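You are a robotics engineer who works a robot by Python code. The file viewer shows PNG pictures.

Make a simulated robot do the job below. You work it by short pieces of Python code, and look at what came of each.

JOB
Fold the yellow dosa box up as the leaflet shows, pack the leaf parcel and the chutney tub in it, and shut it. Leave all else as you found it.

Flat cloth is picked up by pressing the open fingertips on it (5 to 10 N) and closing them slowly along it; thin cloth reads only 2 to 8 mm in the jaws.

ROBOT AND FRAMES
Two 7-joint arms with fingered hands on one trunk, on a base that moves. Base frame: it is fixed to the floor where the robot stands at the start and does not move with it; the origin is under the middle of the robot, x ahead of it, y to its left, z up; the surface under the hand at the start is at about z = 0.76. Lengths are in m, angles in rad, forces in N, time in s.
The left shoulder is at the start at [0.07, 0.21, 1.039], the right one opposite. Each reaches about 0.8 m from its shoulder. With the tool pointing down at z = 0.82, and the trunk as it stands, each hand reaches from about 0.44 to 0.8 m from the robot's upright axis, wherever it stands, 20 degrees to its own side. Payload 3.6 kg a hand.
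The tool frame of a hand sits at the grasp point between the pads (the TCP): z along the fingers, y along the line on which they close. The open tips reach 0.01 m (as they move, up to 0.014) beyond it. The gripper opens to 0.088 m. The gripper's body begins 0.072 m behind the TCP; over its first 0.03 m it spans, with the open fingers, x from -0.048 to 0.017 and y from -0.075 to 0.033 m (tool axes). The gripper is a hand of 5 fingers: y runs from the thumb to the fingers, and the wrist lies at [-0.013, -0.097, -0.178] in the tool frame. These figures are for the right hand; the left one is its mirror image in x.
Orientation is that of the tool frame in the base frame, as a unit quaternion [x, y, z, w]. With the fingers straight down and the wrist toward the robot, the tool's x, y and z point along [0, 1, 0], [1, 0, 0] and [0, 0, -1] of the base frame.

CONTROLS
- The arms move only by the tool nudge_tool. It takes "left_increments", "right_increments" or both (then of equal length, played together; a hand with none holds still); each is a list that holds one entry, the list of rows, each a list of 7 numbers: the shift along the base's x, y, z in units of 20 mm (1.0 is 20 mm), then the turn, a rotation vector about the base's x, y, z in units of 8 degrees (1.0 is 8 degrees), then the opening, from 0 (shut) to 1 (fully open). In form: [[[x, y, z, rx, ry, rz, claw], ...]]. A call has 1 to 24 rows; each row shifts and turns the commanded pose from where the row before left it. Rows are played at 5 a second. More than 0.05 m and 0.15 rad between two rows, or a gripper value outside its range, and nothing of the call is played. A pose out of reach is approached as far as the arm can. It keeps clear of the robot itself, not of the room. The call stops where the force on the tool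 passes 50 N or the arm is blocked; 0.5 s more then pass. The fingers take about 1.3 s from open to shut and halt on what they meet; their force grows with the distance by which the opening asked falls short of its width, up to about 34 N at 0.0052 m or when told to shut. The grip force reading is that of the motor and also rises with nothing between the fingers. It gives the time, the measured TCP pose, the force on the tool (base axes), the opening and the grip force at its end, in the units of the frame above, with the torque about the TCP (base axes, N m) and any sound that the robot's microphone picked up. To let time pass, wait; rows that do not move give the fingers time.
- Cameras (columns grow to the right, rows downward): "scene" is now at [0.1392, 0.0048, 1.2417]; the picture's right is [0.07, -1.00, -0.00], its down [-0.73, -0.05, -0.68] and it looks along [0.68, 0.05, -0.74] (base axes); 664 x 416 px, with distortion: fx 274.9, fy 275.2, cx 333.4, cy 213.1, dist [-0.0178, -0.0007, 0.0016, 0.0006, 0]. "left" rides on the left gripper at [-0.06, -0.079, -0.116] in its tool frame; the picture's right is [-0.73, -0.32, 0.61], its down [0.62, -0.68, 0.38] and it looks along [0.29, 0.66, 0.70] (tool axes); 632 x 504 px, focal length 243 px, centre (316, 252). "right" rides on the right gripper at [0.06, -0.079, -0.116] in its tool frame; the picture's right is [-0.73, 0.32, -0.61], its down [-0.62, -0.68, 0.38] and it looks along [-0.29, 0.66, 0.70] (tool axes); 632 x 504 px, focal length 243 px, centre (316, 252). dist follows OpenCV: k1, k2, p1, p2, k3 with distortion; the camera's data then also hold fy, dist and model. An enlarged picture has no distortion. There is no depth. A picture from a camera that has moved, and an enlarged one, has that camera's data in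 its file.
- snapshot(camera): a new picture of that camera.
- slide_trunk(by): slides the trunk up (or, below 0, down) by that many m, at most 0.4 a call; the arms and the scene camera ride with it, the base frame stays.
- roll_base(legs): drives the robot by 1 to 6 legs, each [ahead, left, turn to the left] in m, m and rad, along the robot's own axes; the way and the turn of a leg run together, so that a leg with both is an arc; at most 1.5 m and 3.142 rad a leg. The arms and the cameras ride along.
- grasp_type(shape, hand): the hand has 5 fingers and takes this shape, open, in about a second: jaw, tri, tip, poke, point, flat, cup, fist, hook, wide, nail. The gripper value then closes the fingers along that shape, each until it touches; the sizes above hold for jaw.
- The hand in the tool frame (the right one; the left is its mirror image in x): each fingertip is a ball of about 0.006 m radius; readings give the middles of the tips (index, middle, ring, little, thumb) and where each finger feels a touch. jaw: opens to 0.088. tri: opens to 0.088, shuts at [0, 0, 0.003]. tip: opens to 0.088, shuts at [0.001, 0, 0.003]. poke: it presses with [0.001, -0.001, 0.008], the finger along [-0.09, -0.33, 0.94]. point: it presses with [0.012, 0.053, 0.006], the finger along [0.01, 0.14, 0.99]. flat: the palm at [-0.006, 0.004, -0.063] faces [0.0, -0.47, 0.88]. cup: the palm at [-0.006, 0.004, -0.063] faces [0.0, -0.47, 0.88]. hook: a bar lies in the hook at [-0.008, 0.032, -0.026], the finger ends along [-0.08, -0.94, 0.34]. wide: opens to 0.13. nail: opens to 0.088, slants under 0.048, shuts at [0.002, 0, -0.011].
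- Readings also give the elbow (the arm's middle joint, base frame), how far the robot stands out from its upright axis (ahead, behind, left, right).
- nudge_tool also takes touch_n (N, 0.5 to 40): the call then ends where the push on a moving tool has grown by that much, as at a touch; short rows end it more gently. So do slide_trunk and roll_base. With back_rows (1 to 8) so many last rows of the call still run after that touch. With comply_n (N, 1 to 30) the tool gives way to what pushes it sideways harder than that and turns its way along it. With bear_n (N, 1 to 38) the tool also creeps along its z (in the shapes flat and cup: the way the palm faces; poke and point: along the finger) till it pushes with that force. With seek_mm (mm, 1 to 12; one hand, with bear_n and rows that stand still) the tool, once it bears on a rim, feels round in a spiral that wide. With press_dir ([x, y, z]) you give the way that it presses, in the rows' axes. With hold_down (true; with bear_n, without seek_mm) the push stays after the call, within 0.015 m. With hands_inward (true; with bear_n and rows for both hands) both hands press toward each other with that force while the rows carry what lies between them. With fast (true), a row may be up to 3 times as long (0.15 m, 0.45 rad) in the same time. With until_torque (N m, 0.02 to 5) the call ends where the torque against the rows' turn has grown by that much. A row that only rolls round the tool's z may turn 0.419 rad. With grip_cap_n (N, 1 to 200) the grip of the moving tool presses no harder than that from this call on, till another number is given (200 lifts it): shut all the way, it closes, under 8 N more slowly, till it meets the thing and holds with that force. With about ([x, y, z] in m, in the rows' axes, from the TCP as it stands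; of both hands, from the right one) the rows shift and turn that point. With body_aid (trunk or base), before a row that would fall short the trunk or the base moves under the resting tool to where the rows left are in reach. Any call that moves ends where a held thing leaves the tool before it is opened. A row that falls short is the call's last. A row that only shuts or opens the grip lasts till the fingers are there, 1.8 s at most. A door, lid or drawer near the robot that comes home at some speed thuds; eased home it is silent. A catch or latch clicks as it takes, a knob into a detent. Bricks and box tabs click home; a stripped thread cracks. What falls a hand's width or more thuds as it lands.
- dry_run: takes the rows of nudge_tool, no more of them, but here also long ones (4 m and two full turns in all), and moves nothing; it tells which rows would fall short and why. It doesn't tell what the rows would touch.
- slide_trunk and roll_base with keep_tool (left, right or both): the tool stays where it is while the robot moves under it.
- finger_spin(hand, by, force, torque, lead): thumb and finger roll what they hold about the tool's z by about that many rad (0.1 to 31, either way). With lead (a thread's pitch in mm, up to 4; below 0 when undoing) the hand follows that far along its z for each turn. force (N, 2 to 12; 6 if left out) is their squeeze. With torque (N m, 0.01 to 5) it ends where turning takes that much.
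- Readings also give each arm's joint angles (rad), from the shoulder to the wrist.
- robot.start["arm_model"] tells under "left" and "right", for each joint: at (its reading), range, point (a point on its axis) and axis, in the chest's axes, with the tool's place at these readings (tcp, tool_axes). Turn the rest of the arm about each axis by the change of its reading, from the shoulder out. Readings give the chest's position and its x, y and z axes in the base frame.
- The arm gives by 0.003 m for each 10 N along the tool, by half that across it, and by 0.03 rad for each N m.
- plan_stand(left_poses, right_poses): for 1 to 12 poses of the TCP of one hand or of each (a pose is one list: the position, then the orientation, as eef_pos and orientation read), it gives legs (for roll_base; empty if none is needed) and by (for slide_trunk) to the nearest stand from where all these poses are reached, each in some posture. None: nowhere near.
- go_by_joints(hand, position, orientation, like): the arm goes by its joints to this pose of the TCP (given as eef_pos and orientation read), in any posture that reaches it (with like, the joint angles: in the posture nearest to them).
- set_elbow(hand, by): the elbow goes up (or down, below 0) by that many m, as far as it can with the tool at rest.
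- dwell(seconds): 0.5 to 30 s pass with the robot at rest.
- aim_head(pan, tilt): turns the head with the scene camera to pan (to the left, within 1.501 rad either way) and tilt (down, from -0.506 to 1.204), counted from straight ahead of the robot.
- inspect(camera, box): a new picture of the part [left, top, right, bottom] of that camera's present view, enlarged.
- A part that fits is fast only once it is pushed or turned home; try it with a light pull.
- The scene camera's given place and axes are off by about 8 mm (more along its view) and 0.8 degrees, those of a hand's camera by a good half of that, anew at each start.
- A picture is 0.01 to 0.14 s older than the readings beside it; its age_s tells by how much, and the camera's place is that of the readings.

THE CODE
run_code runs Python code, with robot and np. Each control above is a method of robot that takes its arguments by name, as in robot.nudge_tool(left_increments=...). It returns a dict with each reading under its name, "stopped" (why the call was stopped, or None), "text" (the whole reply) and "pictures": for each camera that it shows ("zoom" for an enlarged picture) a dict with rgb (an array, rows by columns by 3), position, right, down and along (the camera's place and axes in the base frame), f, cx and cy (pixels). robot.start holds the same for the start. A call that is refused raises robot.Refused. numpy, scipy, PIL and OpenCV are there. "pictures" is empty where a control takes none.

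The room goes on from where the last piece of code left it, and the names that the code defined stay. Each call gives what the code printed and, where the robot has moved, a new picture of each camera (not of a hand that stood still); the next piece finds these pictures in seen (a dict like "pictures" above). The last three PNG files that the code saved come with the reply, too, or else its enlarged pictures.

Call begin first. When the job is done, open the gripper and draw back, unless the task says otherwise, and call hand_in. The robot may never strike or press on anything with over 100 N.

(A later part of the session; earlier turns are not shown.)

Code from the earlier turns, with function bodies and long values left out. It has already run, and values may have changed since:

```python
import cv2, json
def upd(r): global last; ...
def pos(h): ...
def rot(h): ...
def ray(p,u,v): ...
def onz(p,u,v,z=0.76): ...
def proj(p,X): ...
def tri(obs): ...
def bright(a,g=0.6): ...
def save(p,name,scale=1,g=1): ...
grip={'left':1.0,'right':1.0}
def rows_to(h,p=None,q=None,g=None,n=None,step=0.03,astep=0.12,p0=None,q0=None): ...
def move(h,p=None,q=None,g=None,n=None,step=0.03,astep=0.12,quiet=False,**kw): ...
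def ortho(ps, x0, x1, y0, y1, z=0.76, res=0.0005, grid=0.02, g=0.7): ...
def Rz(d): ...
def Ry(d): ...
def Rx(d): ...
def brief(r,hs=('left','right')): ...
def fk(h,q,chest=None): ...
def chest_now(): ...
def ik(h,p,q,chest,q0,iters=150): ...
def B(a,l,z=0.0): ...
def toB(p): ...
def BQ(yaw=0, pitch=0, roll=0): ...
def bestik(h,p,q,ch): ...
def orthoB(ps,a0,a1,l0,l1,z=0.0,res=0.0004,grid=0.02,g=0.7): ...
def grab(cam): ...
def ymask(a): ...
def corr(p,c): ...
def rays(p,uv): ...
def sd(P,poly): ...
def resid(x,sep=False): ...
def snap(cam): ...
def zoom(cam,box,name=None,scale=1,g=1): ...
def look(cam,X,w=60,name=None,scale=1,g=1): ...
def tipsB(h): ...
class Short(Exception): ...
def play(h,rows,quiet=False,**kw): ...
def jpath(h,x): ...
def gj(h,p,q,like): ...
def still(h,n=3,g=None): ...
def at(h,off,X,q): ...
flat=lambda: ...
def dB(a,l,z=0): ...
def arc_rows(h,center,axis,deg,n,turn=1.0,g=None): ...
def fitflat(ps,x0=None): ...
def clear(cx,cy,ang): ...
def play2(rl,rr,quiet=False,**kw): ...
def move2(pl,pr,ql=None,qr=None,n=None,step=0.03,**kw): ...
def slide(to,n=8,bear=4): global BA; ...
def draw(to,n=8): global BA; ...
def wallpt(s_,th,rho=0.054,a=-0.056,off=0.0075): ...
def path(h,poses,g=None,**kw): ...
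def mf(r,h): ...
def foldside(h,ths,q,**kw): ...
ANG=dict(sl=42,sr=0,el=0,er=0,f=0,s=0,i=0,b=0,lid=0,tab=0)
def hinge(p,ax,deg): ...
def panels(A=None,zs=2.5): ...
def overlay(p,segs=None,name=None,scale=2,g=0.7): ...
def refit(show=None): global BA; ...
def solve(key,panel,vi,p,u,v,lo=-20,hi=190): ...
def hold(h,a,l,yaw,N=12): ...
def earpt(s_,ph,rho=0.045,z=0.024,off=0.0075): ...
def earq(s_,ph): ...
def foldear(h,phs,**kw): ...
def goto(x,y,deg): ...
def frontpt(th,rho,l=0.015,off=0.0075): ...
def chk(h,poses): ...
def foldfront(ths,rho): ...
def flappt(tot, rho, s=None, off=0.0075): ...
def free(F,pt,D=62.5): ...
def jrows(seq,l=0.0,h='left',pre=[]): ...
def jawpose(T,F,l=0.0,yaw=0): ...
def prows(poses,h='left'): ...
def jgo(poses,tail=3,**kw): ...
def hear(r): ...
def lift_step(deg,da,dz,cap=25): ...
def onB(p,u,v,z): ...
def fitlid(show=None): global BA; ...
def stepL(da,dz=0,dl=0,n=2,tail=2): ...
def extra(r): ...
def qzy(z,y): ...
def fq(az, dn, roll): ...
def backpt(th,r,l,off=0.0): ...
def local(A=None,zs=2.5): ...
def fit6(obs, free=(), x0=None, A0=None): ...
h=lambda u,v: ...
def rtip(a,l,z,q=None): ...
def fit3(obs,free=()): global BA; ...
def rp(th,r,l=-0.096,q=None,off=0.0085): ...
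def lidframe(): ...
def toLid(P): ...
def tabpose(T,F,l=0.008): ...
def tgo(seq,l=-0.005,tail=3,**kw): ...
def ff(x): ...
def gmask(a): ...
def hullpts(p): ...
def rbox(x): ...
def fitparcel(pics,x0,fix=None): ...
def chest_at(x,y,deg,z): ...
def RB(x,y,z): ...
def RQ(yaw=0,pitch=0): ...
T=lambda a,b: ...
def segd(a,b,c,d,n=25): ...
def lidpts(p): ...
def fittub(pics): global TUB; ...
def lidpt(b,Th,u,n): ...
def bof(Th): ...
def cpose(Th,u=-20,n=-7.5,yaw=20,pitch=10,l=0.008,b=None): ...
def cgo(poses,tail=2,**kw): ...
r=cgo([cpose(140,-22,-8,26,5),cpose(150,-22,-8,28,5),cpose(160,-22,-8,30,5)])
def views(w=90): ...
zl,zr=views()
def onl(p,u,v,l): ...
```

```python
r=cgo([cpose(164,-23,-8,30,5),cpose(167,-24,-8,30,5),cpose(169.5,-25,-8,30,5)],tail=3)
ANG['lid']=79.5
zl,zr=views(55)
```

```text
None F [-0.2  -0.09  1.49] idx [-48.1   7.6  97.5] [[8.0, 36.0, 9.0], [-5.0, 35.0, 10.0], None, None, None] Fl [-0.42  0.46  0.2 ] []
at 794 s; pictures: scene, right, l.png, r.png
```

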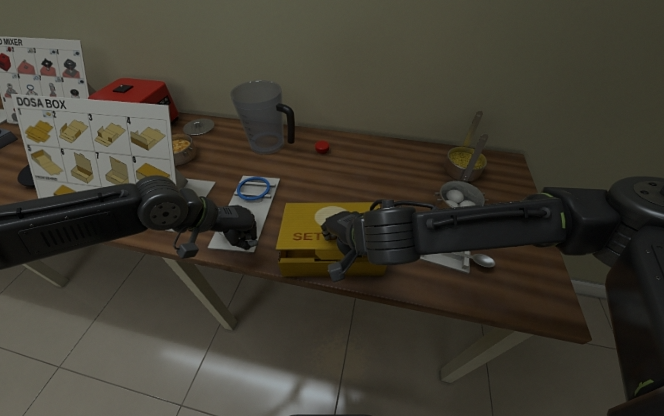

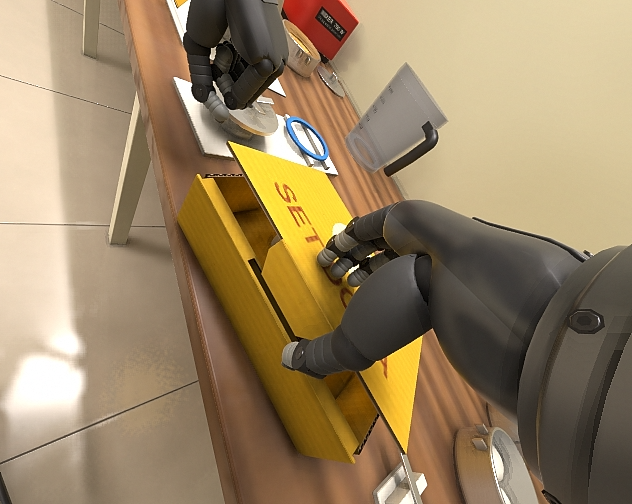

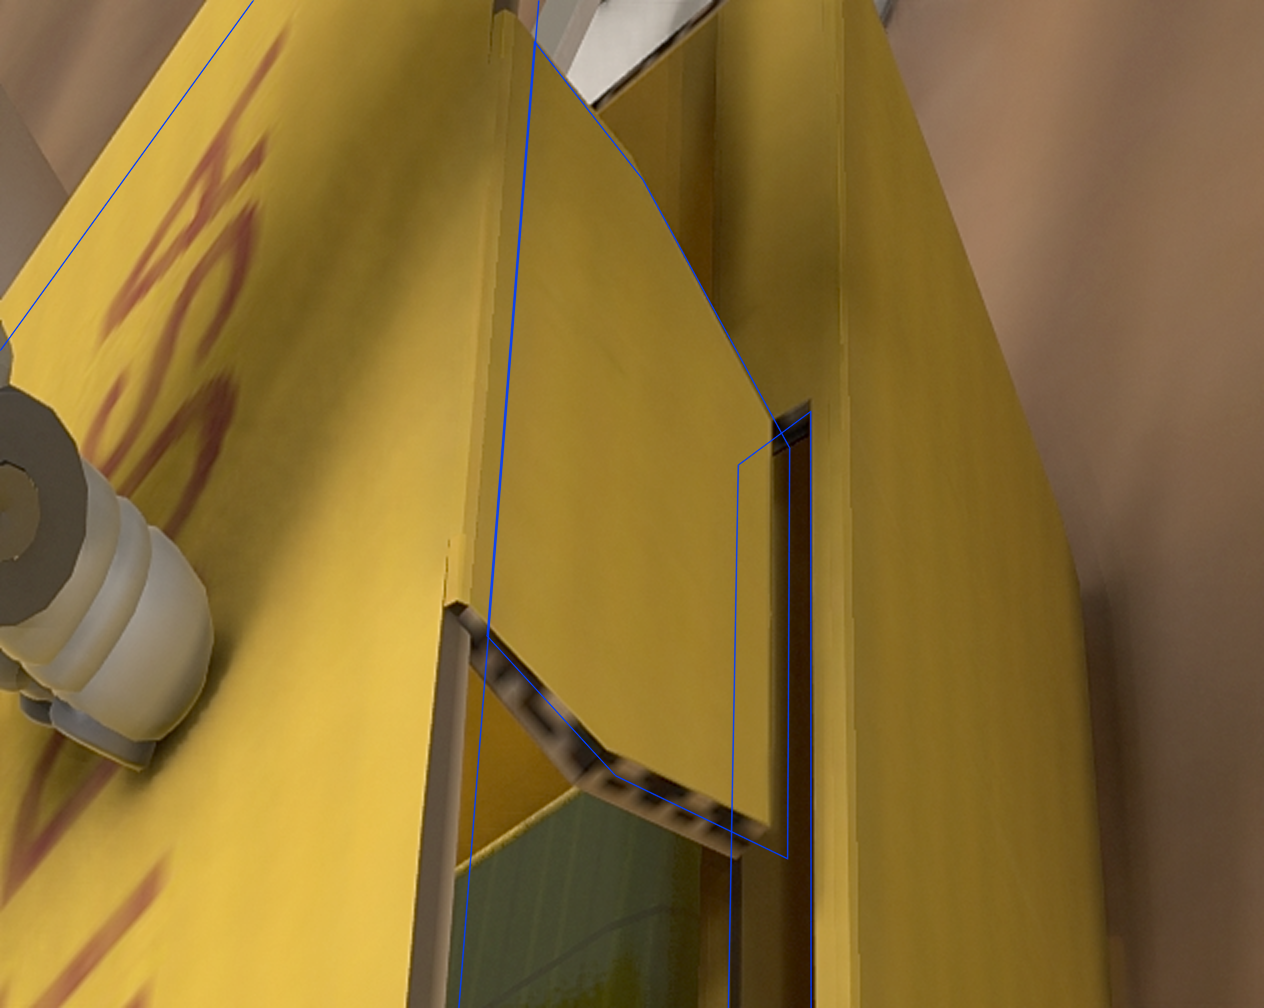

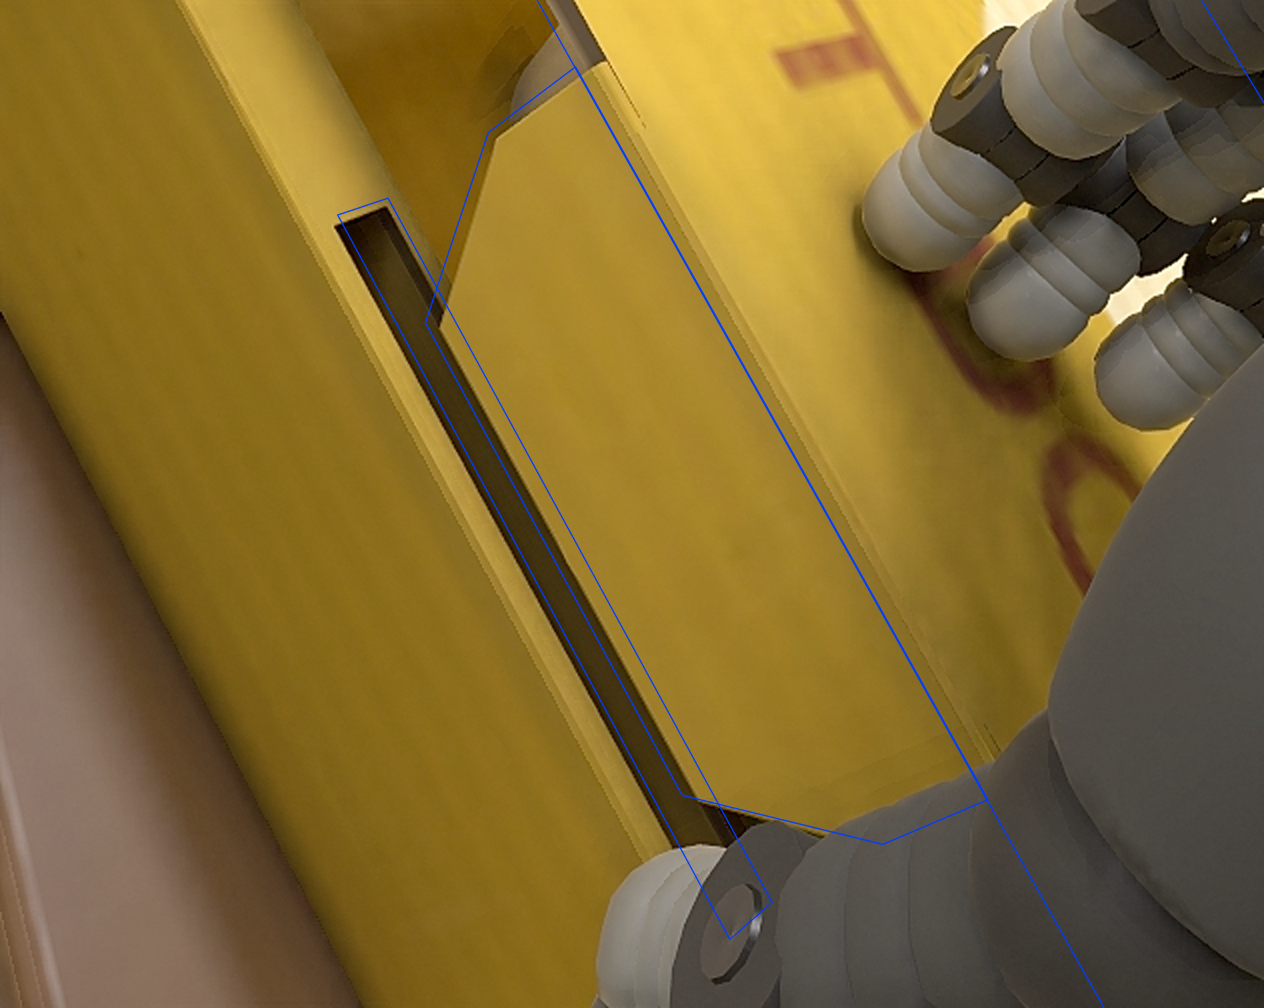

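```python
print('slot R outer',onl(zl,811,400,-37.7))
print('tab tip outer/inner',onl(zl,769,828,24.2),onl(zl,738,858,24.2),'right tip',onl(zl,773,420,-24.2))
X,e=tri([(zl,*h(769,828)),(zr,*h(441,328))]); print((toB(X)*1000).round(1),e)
X,e=tri([(zl,*h(773,420)),(zr,*h(702,803))]); print((toB(X)*1000).round(1),e)
```

```text
slot R outer [-80.4 -37.7  63.3]
tab tip outer/inner [-80.4  24.2  69.7] [-77.9  24.2  69.2] right tip [-80.3 -24.2  69.5]
[-80.2  22.8  68.9] [np.float64(0.0001954582865956378), np.float64(0.0001954582865957812)]
[-80.1 -25.6  68.9] [np.float64(9.075320666887563e-05), np.float64(9.075320666888436e-05)]
at 794 s; pictures: none, as the robot has not moved
```

```python
zl0=zl
def tabtip(zl,uv0):
    return onl(zl,*uv0,24.2)
ims=[]
for u in (-40,-55):
    r=cgo([cpose(169,u+7,-8,30,5),cpose(169,u,-8,30,5)],tail=2)
    zl=look('left',B(-0.076,0,0.08),55); ims.append(cv2.resize(bright(zl['rgb'],0.7),None,fx=2,fy=2)[300:1008,400:1000])
save(np.hstack(ims),'l.png')
```

```text
None F [0.19 0.3  1.02] idx [-32.9   9.1  97. ] [[8.0, 36.0, 9.0], [-5.0, 35.0, 10.0], None, None, None] Fl [-0.16 -0.1   0.2 ] []
None F [-0.74  0.35  1.37] idx [-20.    8.3  91.2] [[7.0, 37.0, 10.0], None, None, None, [-1.0, -31.0, 4.0]] Fl [-0.12  0.23  0.03] []
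at 797 s; pictures: scene, right, l.png
```

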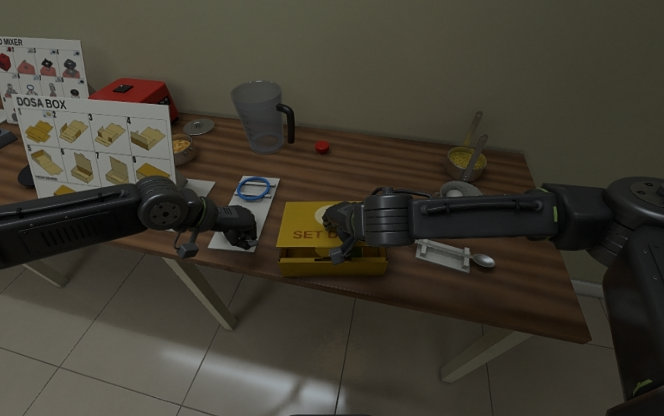

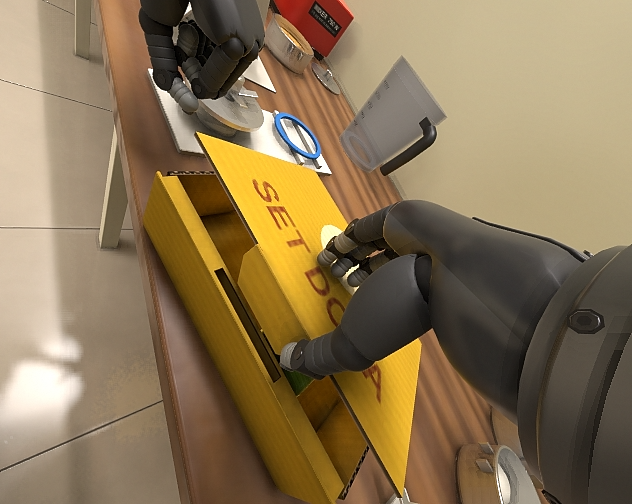

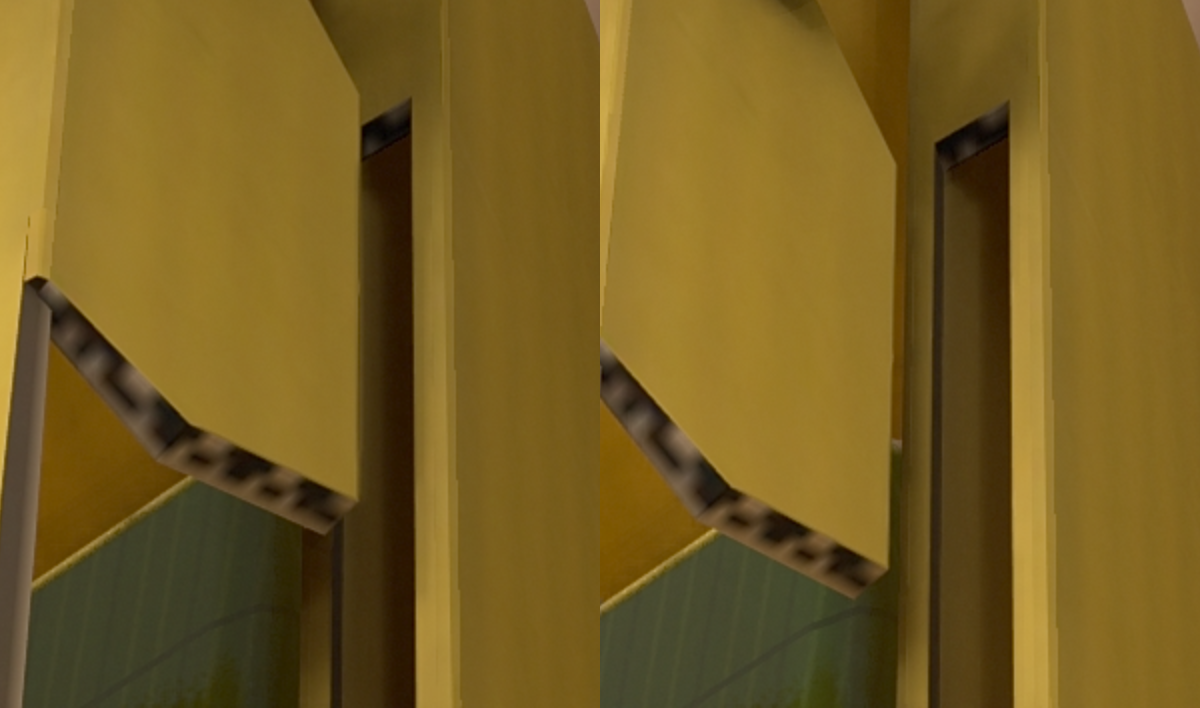

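```python
print('tip',onl(zl,888-600+400,570+300,24.2),onl(zl,857-600+400,598+300,24.2),'root',onl(zl,400,640,34.9))
print('before',onl(zl,358+400,500+300,24.2),onl(zl,326+400,533+300,24.2),'root',onl(zl,450,582,34.9))
print(tipsB('right').round(1))
zl,zr=views(90)
```

```text
tip [-75.   24.2  70.3] [-72.4  24.2  69.9] root [-70.3  34.9  97.3]
before [-80.7  24.2  71.7] [-78.1  24.2  71. ] root [-74.3  34.9  98.2]
[[-20.    8.3  91.2]
 [-12.8  -2.9  93. ]
 [ -5.9 -15.4  95.5]
 [  0.6 -27.2 105.7]
 [-78.  -30.3  86.8]]
at 797 s; pictures: l.png, r.png
```

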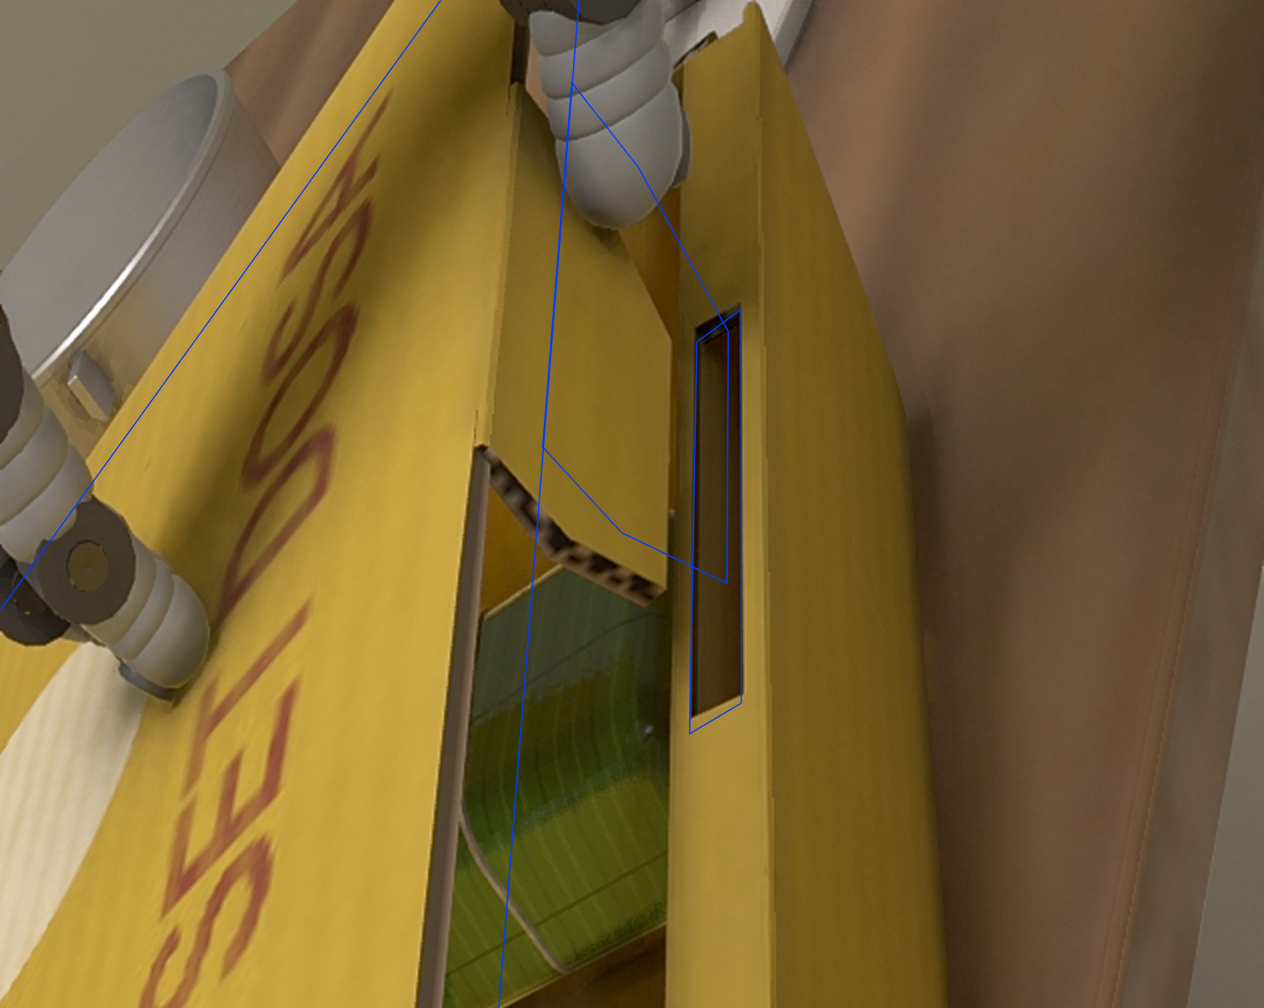

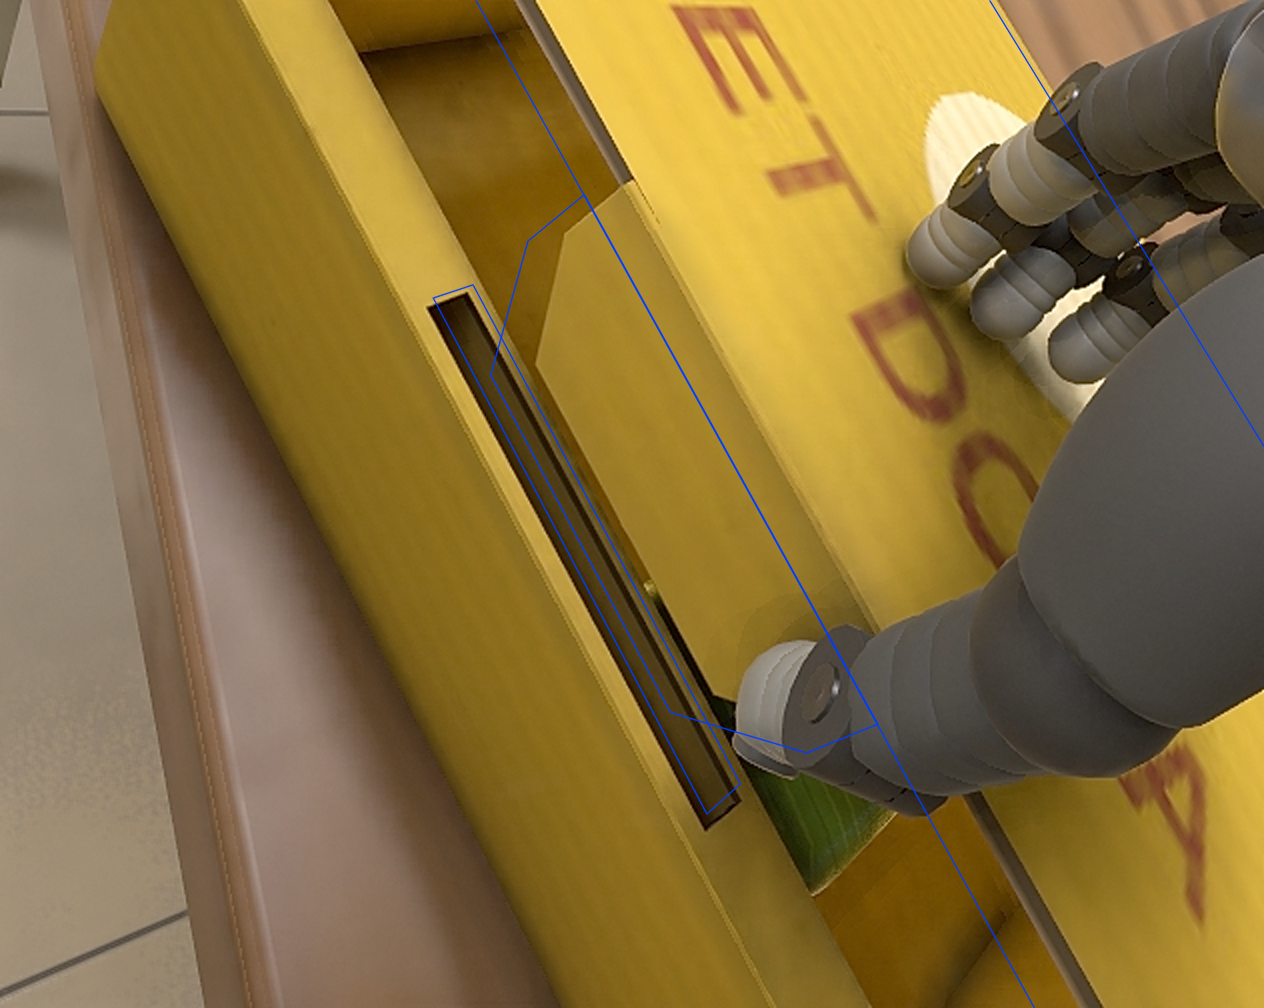

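```python
def stepR(da,dz=0,dl=0,n=3,tail=3,**kw):
    d=dB(da/1000,dl/1000,dz/1000)/0.02/n
    r=play('right',[[*map(float,d),0,0,0,float(grip['right'])] for _ in range(n)]+still('right',tail),quiet=True,**kw)
    tp=tipsB('right'); print(r['stopped'],'F',mf(r,'right'),'idx',tp[0].round(1),'thumb',tp[4].round(1),[t is not None for t in (r.get('right_touch') or [])],extra(r)); return r
r=stepR(-3.5,-1.5)
zl=look('left',B(-0.076,0,0.075),55,'l.png',2,0.7)
```

```text
None F [-0.63  0.12  1.48] idx [-22.8   8.7  89.1] thumb [-80.4 -30.1  85.5] [True, False, False, False, True] []
at 798 s; pictures: scene, l.png
```

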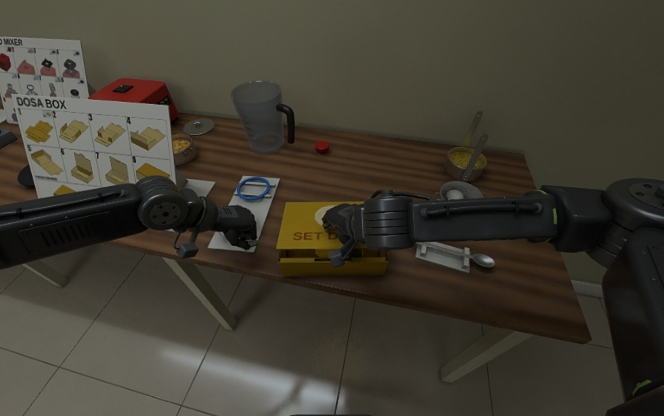

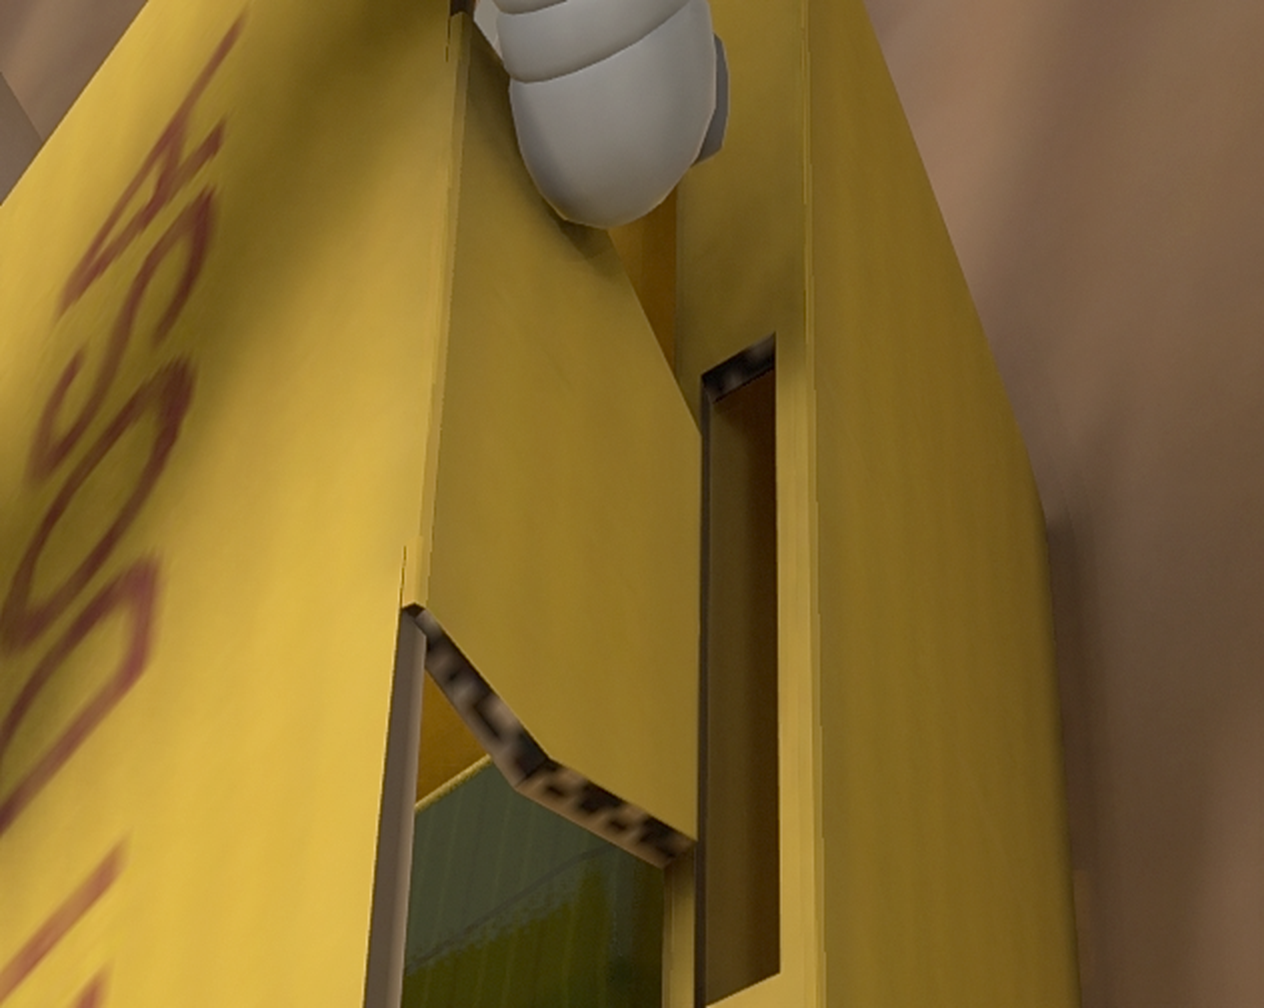

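```python
o,i_=onl(zl,697,841,24.2),onl(zl,664,867,24.2); so,si=onl(zl,780,971,37.7),onl(zl,701,376,-37.7)
print('tip',o,i_,'slot',so,si)
err=(so[0]+si[0])/2-(o[0]+i_[0])/2; print(err)
r=stepR(float(np.clip(err,-3,0)),-1.0)
zl=look('left',B(-0.076,0,0.075),55,'l.png',2,0.7)
```

```text
tip [-76.1  24.2  66.4] [-73.5  24.2  66.1] slot [-80.6  37.7  63.3] [-74.4 -37.7  63.9]
-2.700000000000003
None F [-0.   -0.14  1.06] idx [-26.4   9.1  88.2] thumb [-84.5 -30.4  83.2] [False, True, False, False, False] []
at 799 s; pictures: scene, right, l.png
```

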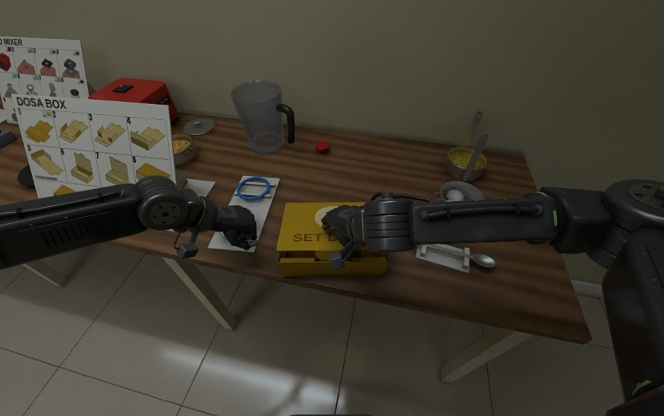

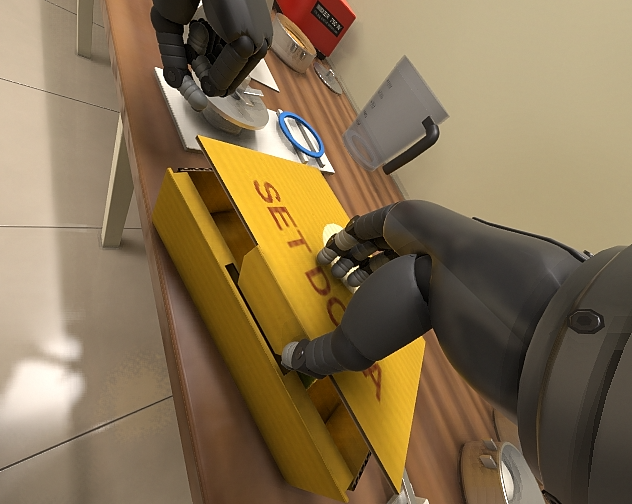

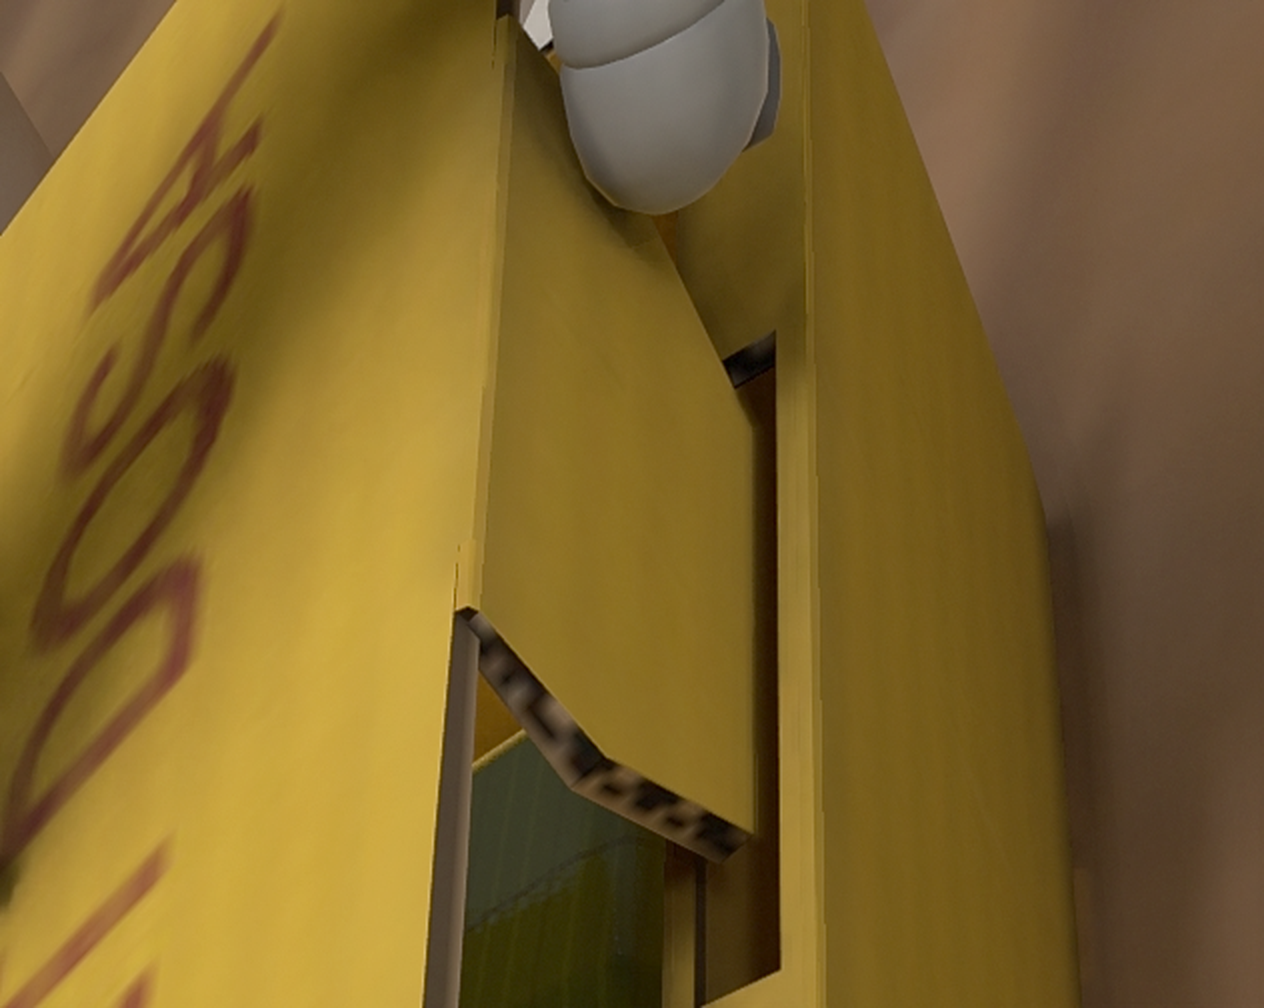

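```python
print(onl(zl,754,835,24.2),onl(zl,723,863,24.2))
r=stepR(0.3,-5,n=5,touch_n=3)
zl=look('left',B(-0.076,0,0.07),55,'l.png',2,0.7)
```

```text
[-79.3  24.2  64.5] [-76.8  24.2  64. ]
None F [-0.48  0.44  1.11] idx [-25.5   9.2  84.6] thumb [-83.2 -30.   79. ] [False, True, False, False, True] []
at 801 s; pictures: scene, right, l.png
```

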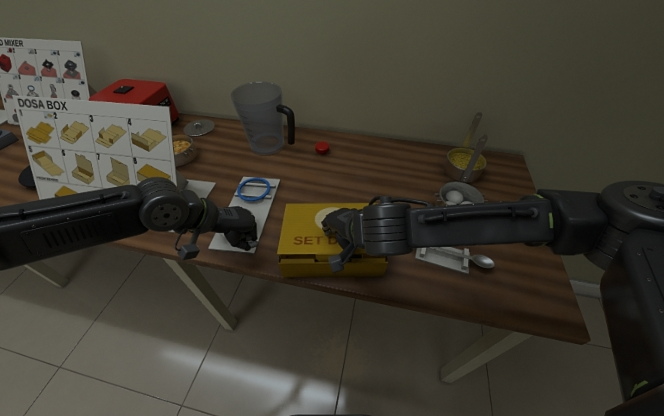

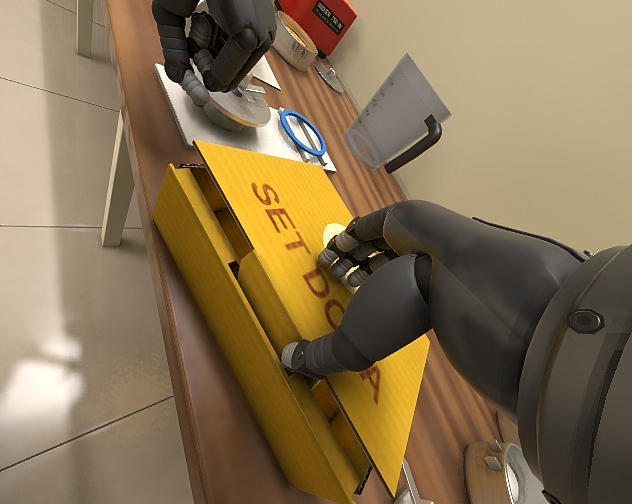

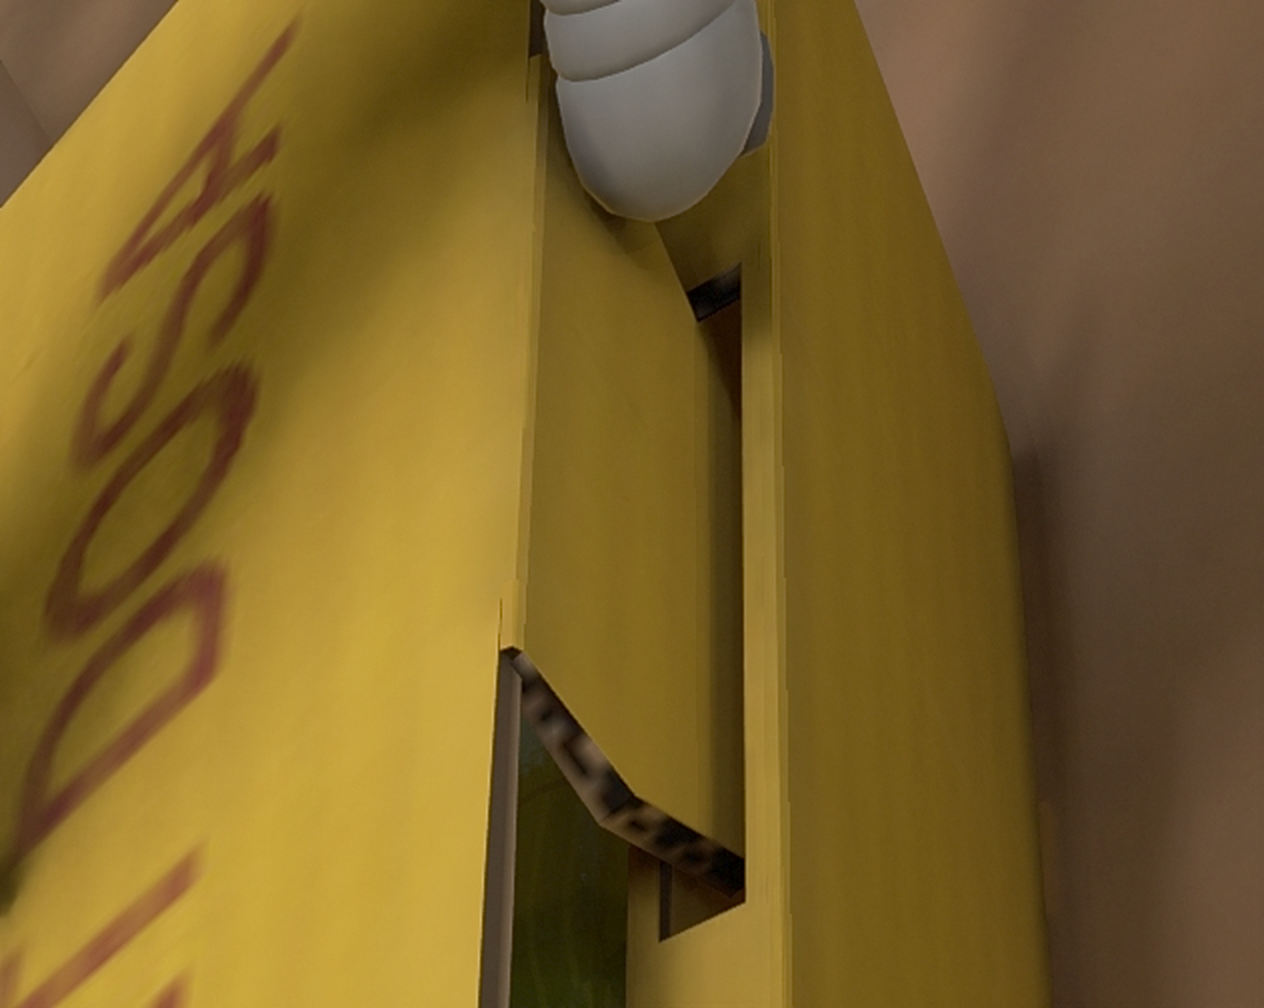

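```python
r=stepR(-28,0,n=7,tail=2)
zl=look('left',B(-0.076,0,0.07),55); a1=bright(zl['rgb'],0.7)
r=stepR(0,-17,n=10,tail=0,touch_n=6)
zl=look('left',B(-0.076,0,0.07),55); a2=bright(zl['rgb'],0.7)
save(np.hstack([a1,a2]),'l.png',1.4)
```

```text
None F [ 0.58 -0.11  0.53] idx [-51.6   9.2  84.6] thumb [-108.8  -29.3   79.3] [False, True, False, False, False] []
stopped in row 9 (right hand): the force on the tool changed by as much as was asked; the commanded pose now lies on the row's line, as far along as the tool got F [-0.75 -0.29  2.2 ] idx [-53.7   9.   73.8] thumb [-110.8  -29.3   67.9] [False, True, False, False, False] ['heard: click', "stopped in row 9 (right hand): the force on the tool changed by as much as was asked; the commanded pose now lies on the row's line, as far along as the tool got"]
at 806 s; pictures: scene, right, l.png
```

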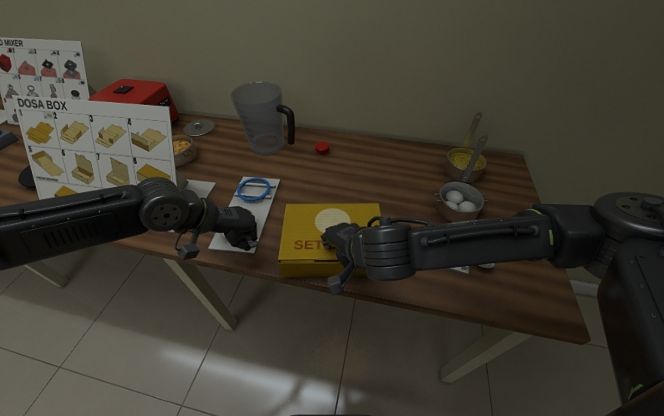

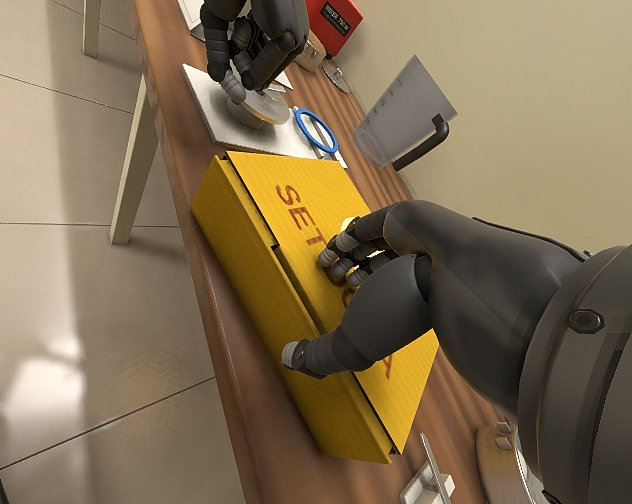

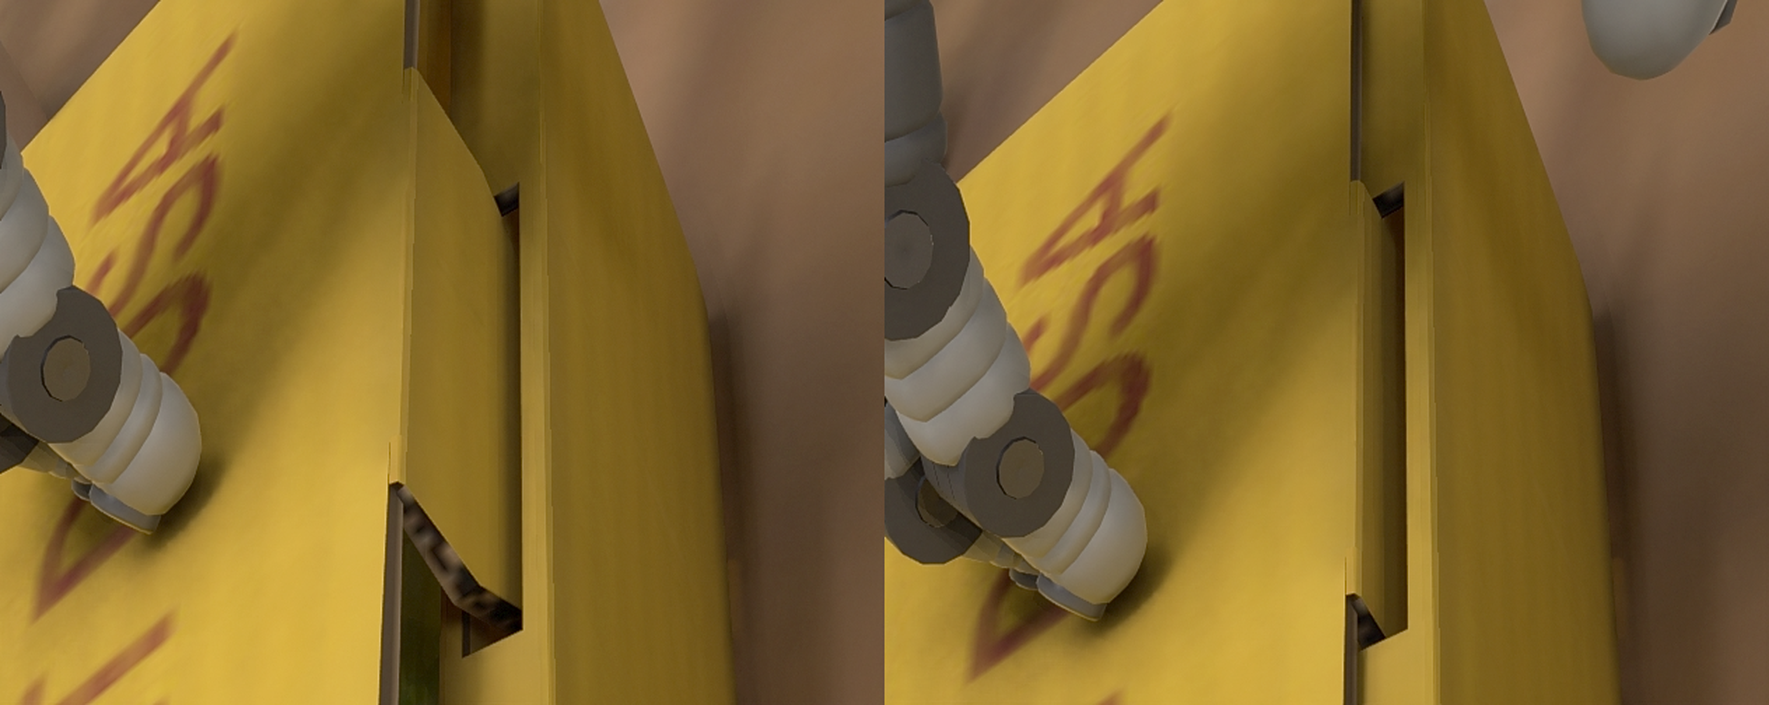

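```python
r=play('right',still('right',8),bear_n=10,press_dir=[0,0,-1]); print(tipsB('right')[:2].round(1))
zl=look('left',B(-0.076,0,0.07),55); a1=bright(zl['rgb'],0.7)
r=stepR(0,12,n=8,tail=3)
zl=look('left',B(-0.076,0,0.07),55); a2=bright(zl['rgb'],0.7)
save(np.hstack([a1,a2]),'l.png',1.4)
```

```text
t=807.3 stop=None
 right p=[0.4145 0.0556 0.8339] q=[0.43  0.902 0.046 0.022] F=[0.5, 0.8, 10.6] w=0.0560 gf=0.1
  | left_mean force: [-0.01, 0.03, 0.12]
  | right_mean force: [0.13, 0.0, 7.68]
  | right_touch: [-, [-0.0076, 0.0352, 0.0099], -, -, -]
[[-52.4  10.6  72.6]
 [-45.   -0.8  72.2]]
None F [ 0.02  0.01 -0.12] idx [-52.6   9.5  81.8] thumb [-109.9  -28.8   76.6] [] []
at 810 s; pictures: scene, right, l.png
```

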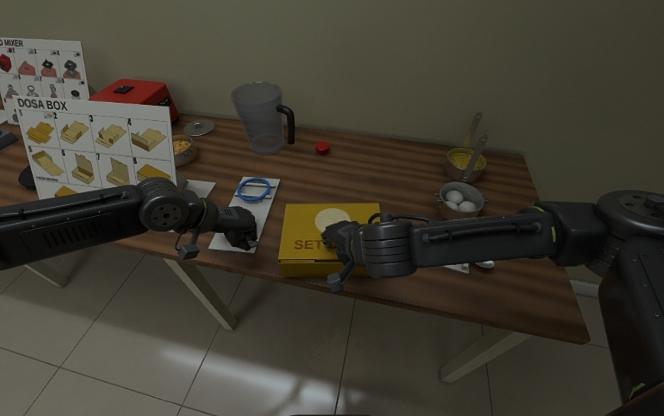

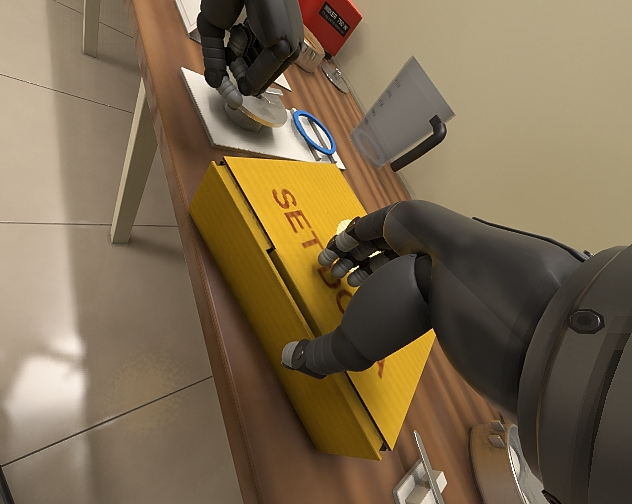

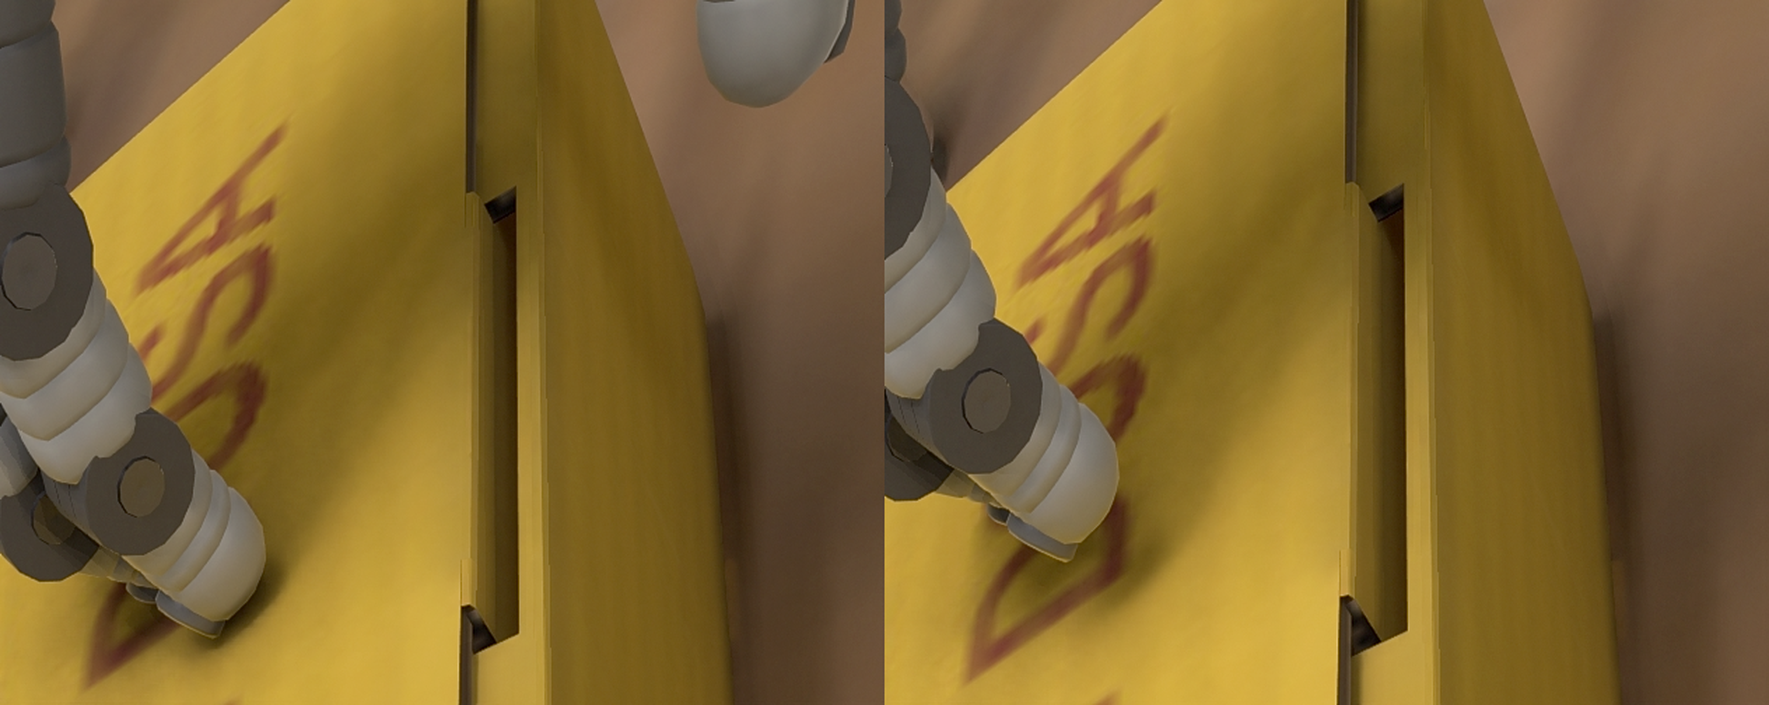

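```python
r=move('right',pos('right')+[0,0,0.07],quiet=True)
r=move('right',B(-0.03,-0.24,0.13),BQ(60,5),g=1.0,quiet=True)
zl1=look('left',B(-0.076,0,0.07),55)
r=upd(robot.dwell(seconds=15)); print(extra(r))
zl2=look('left',B(-0.076,0,0.07),55)
save(np.hstack([bright(zl1['rgb'],0.7),bright(zl2['rgb'],0.7)]),'l.png',1.4)
z=look('scene',B(0,0,0.04),100,'f.png',2,0.7)
zr=look('right',B(0,-0.05,0.04),170,'r.png',2,0.8)
```

```text
[]
at 828 s; pictures: scene, right, l.png, f.png, r.png
```

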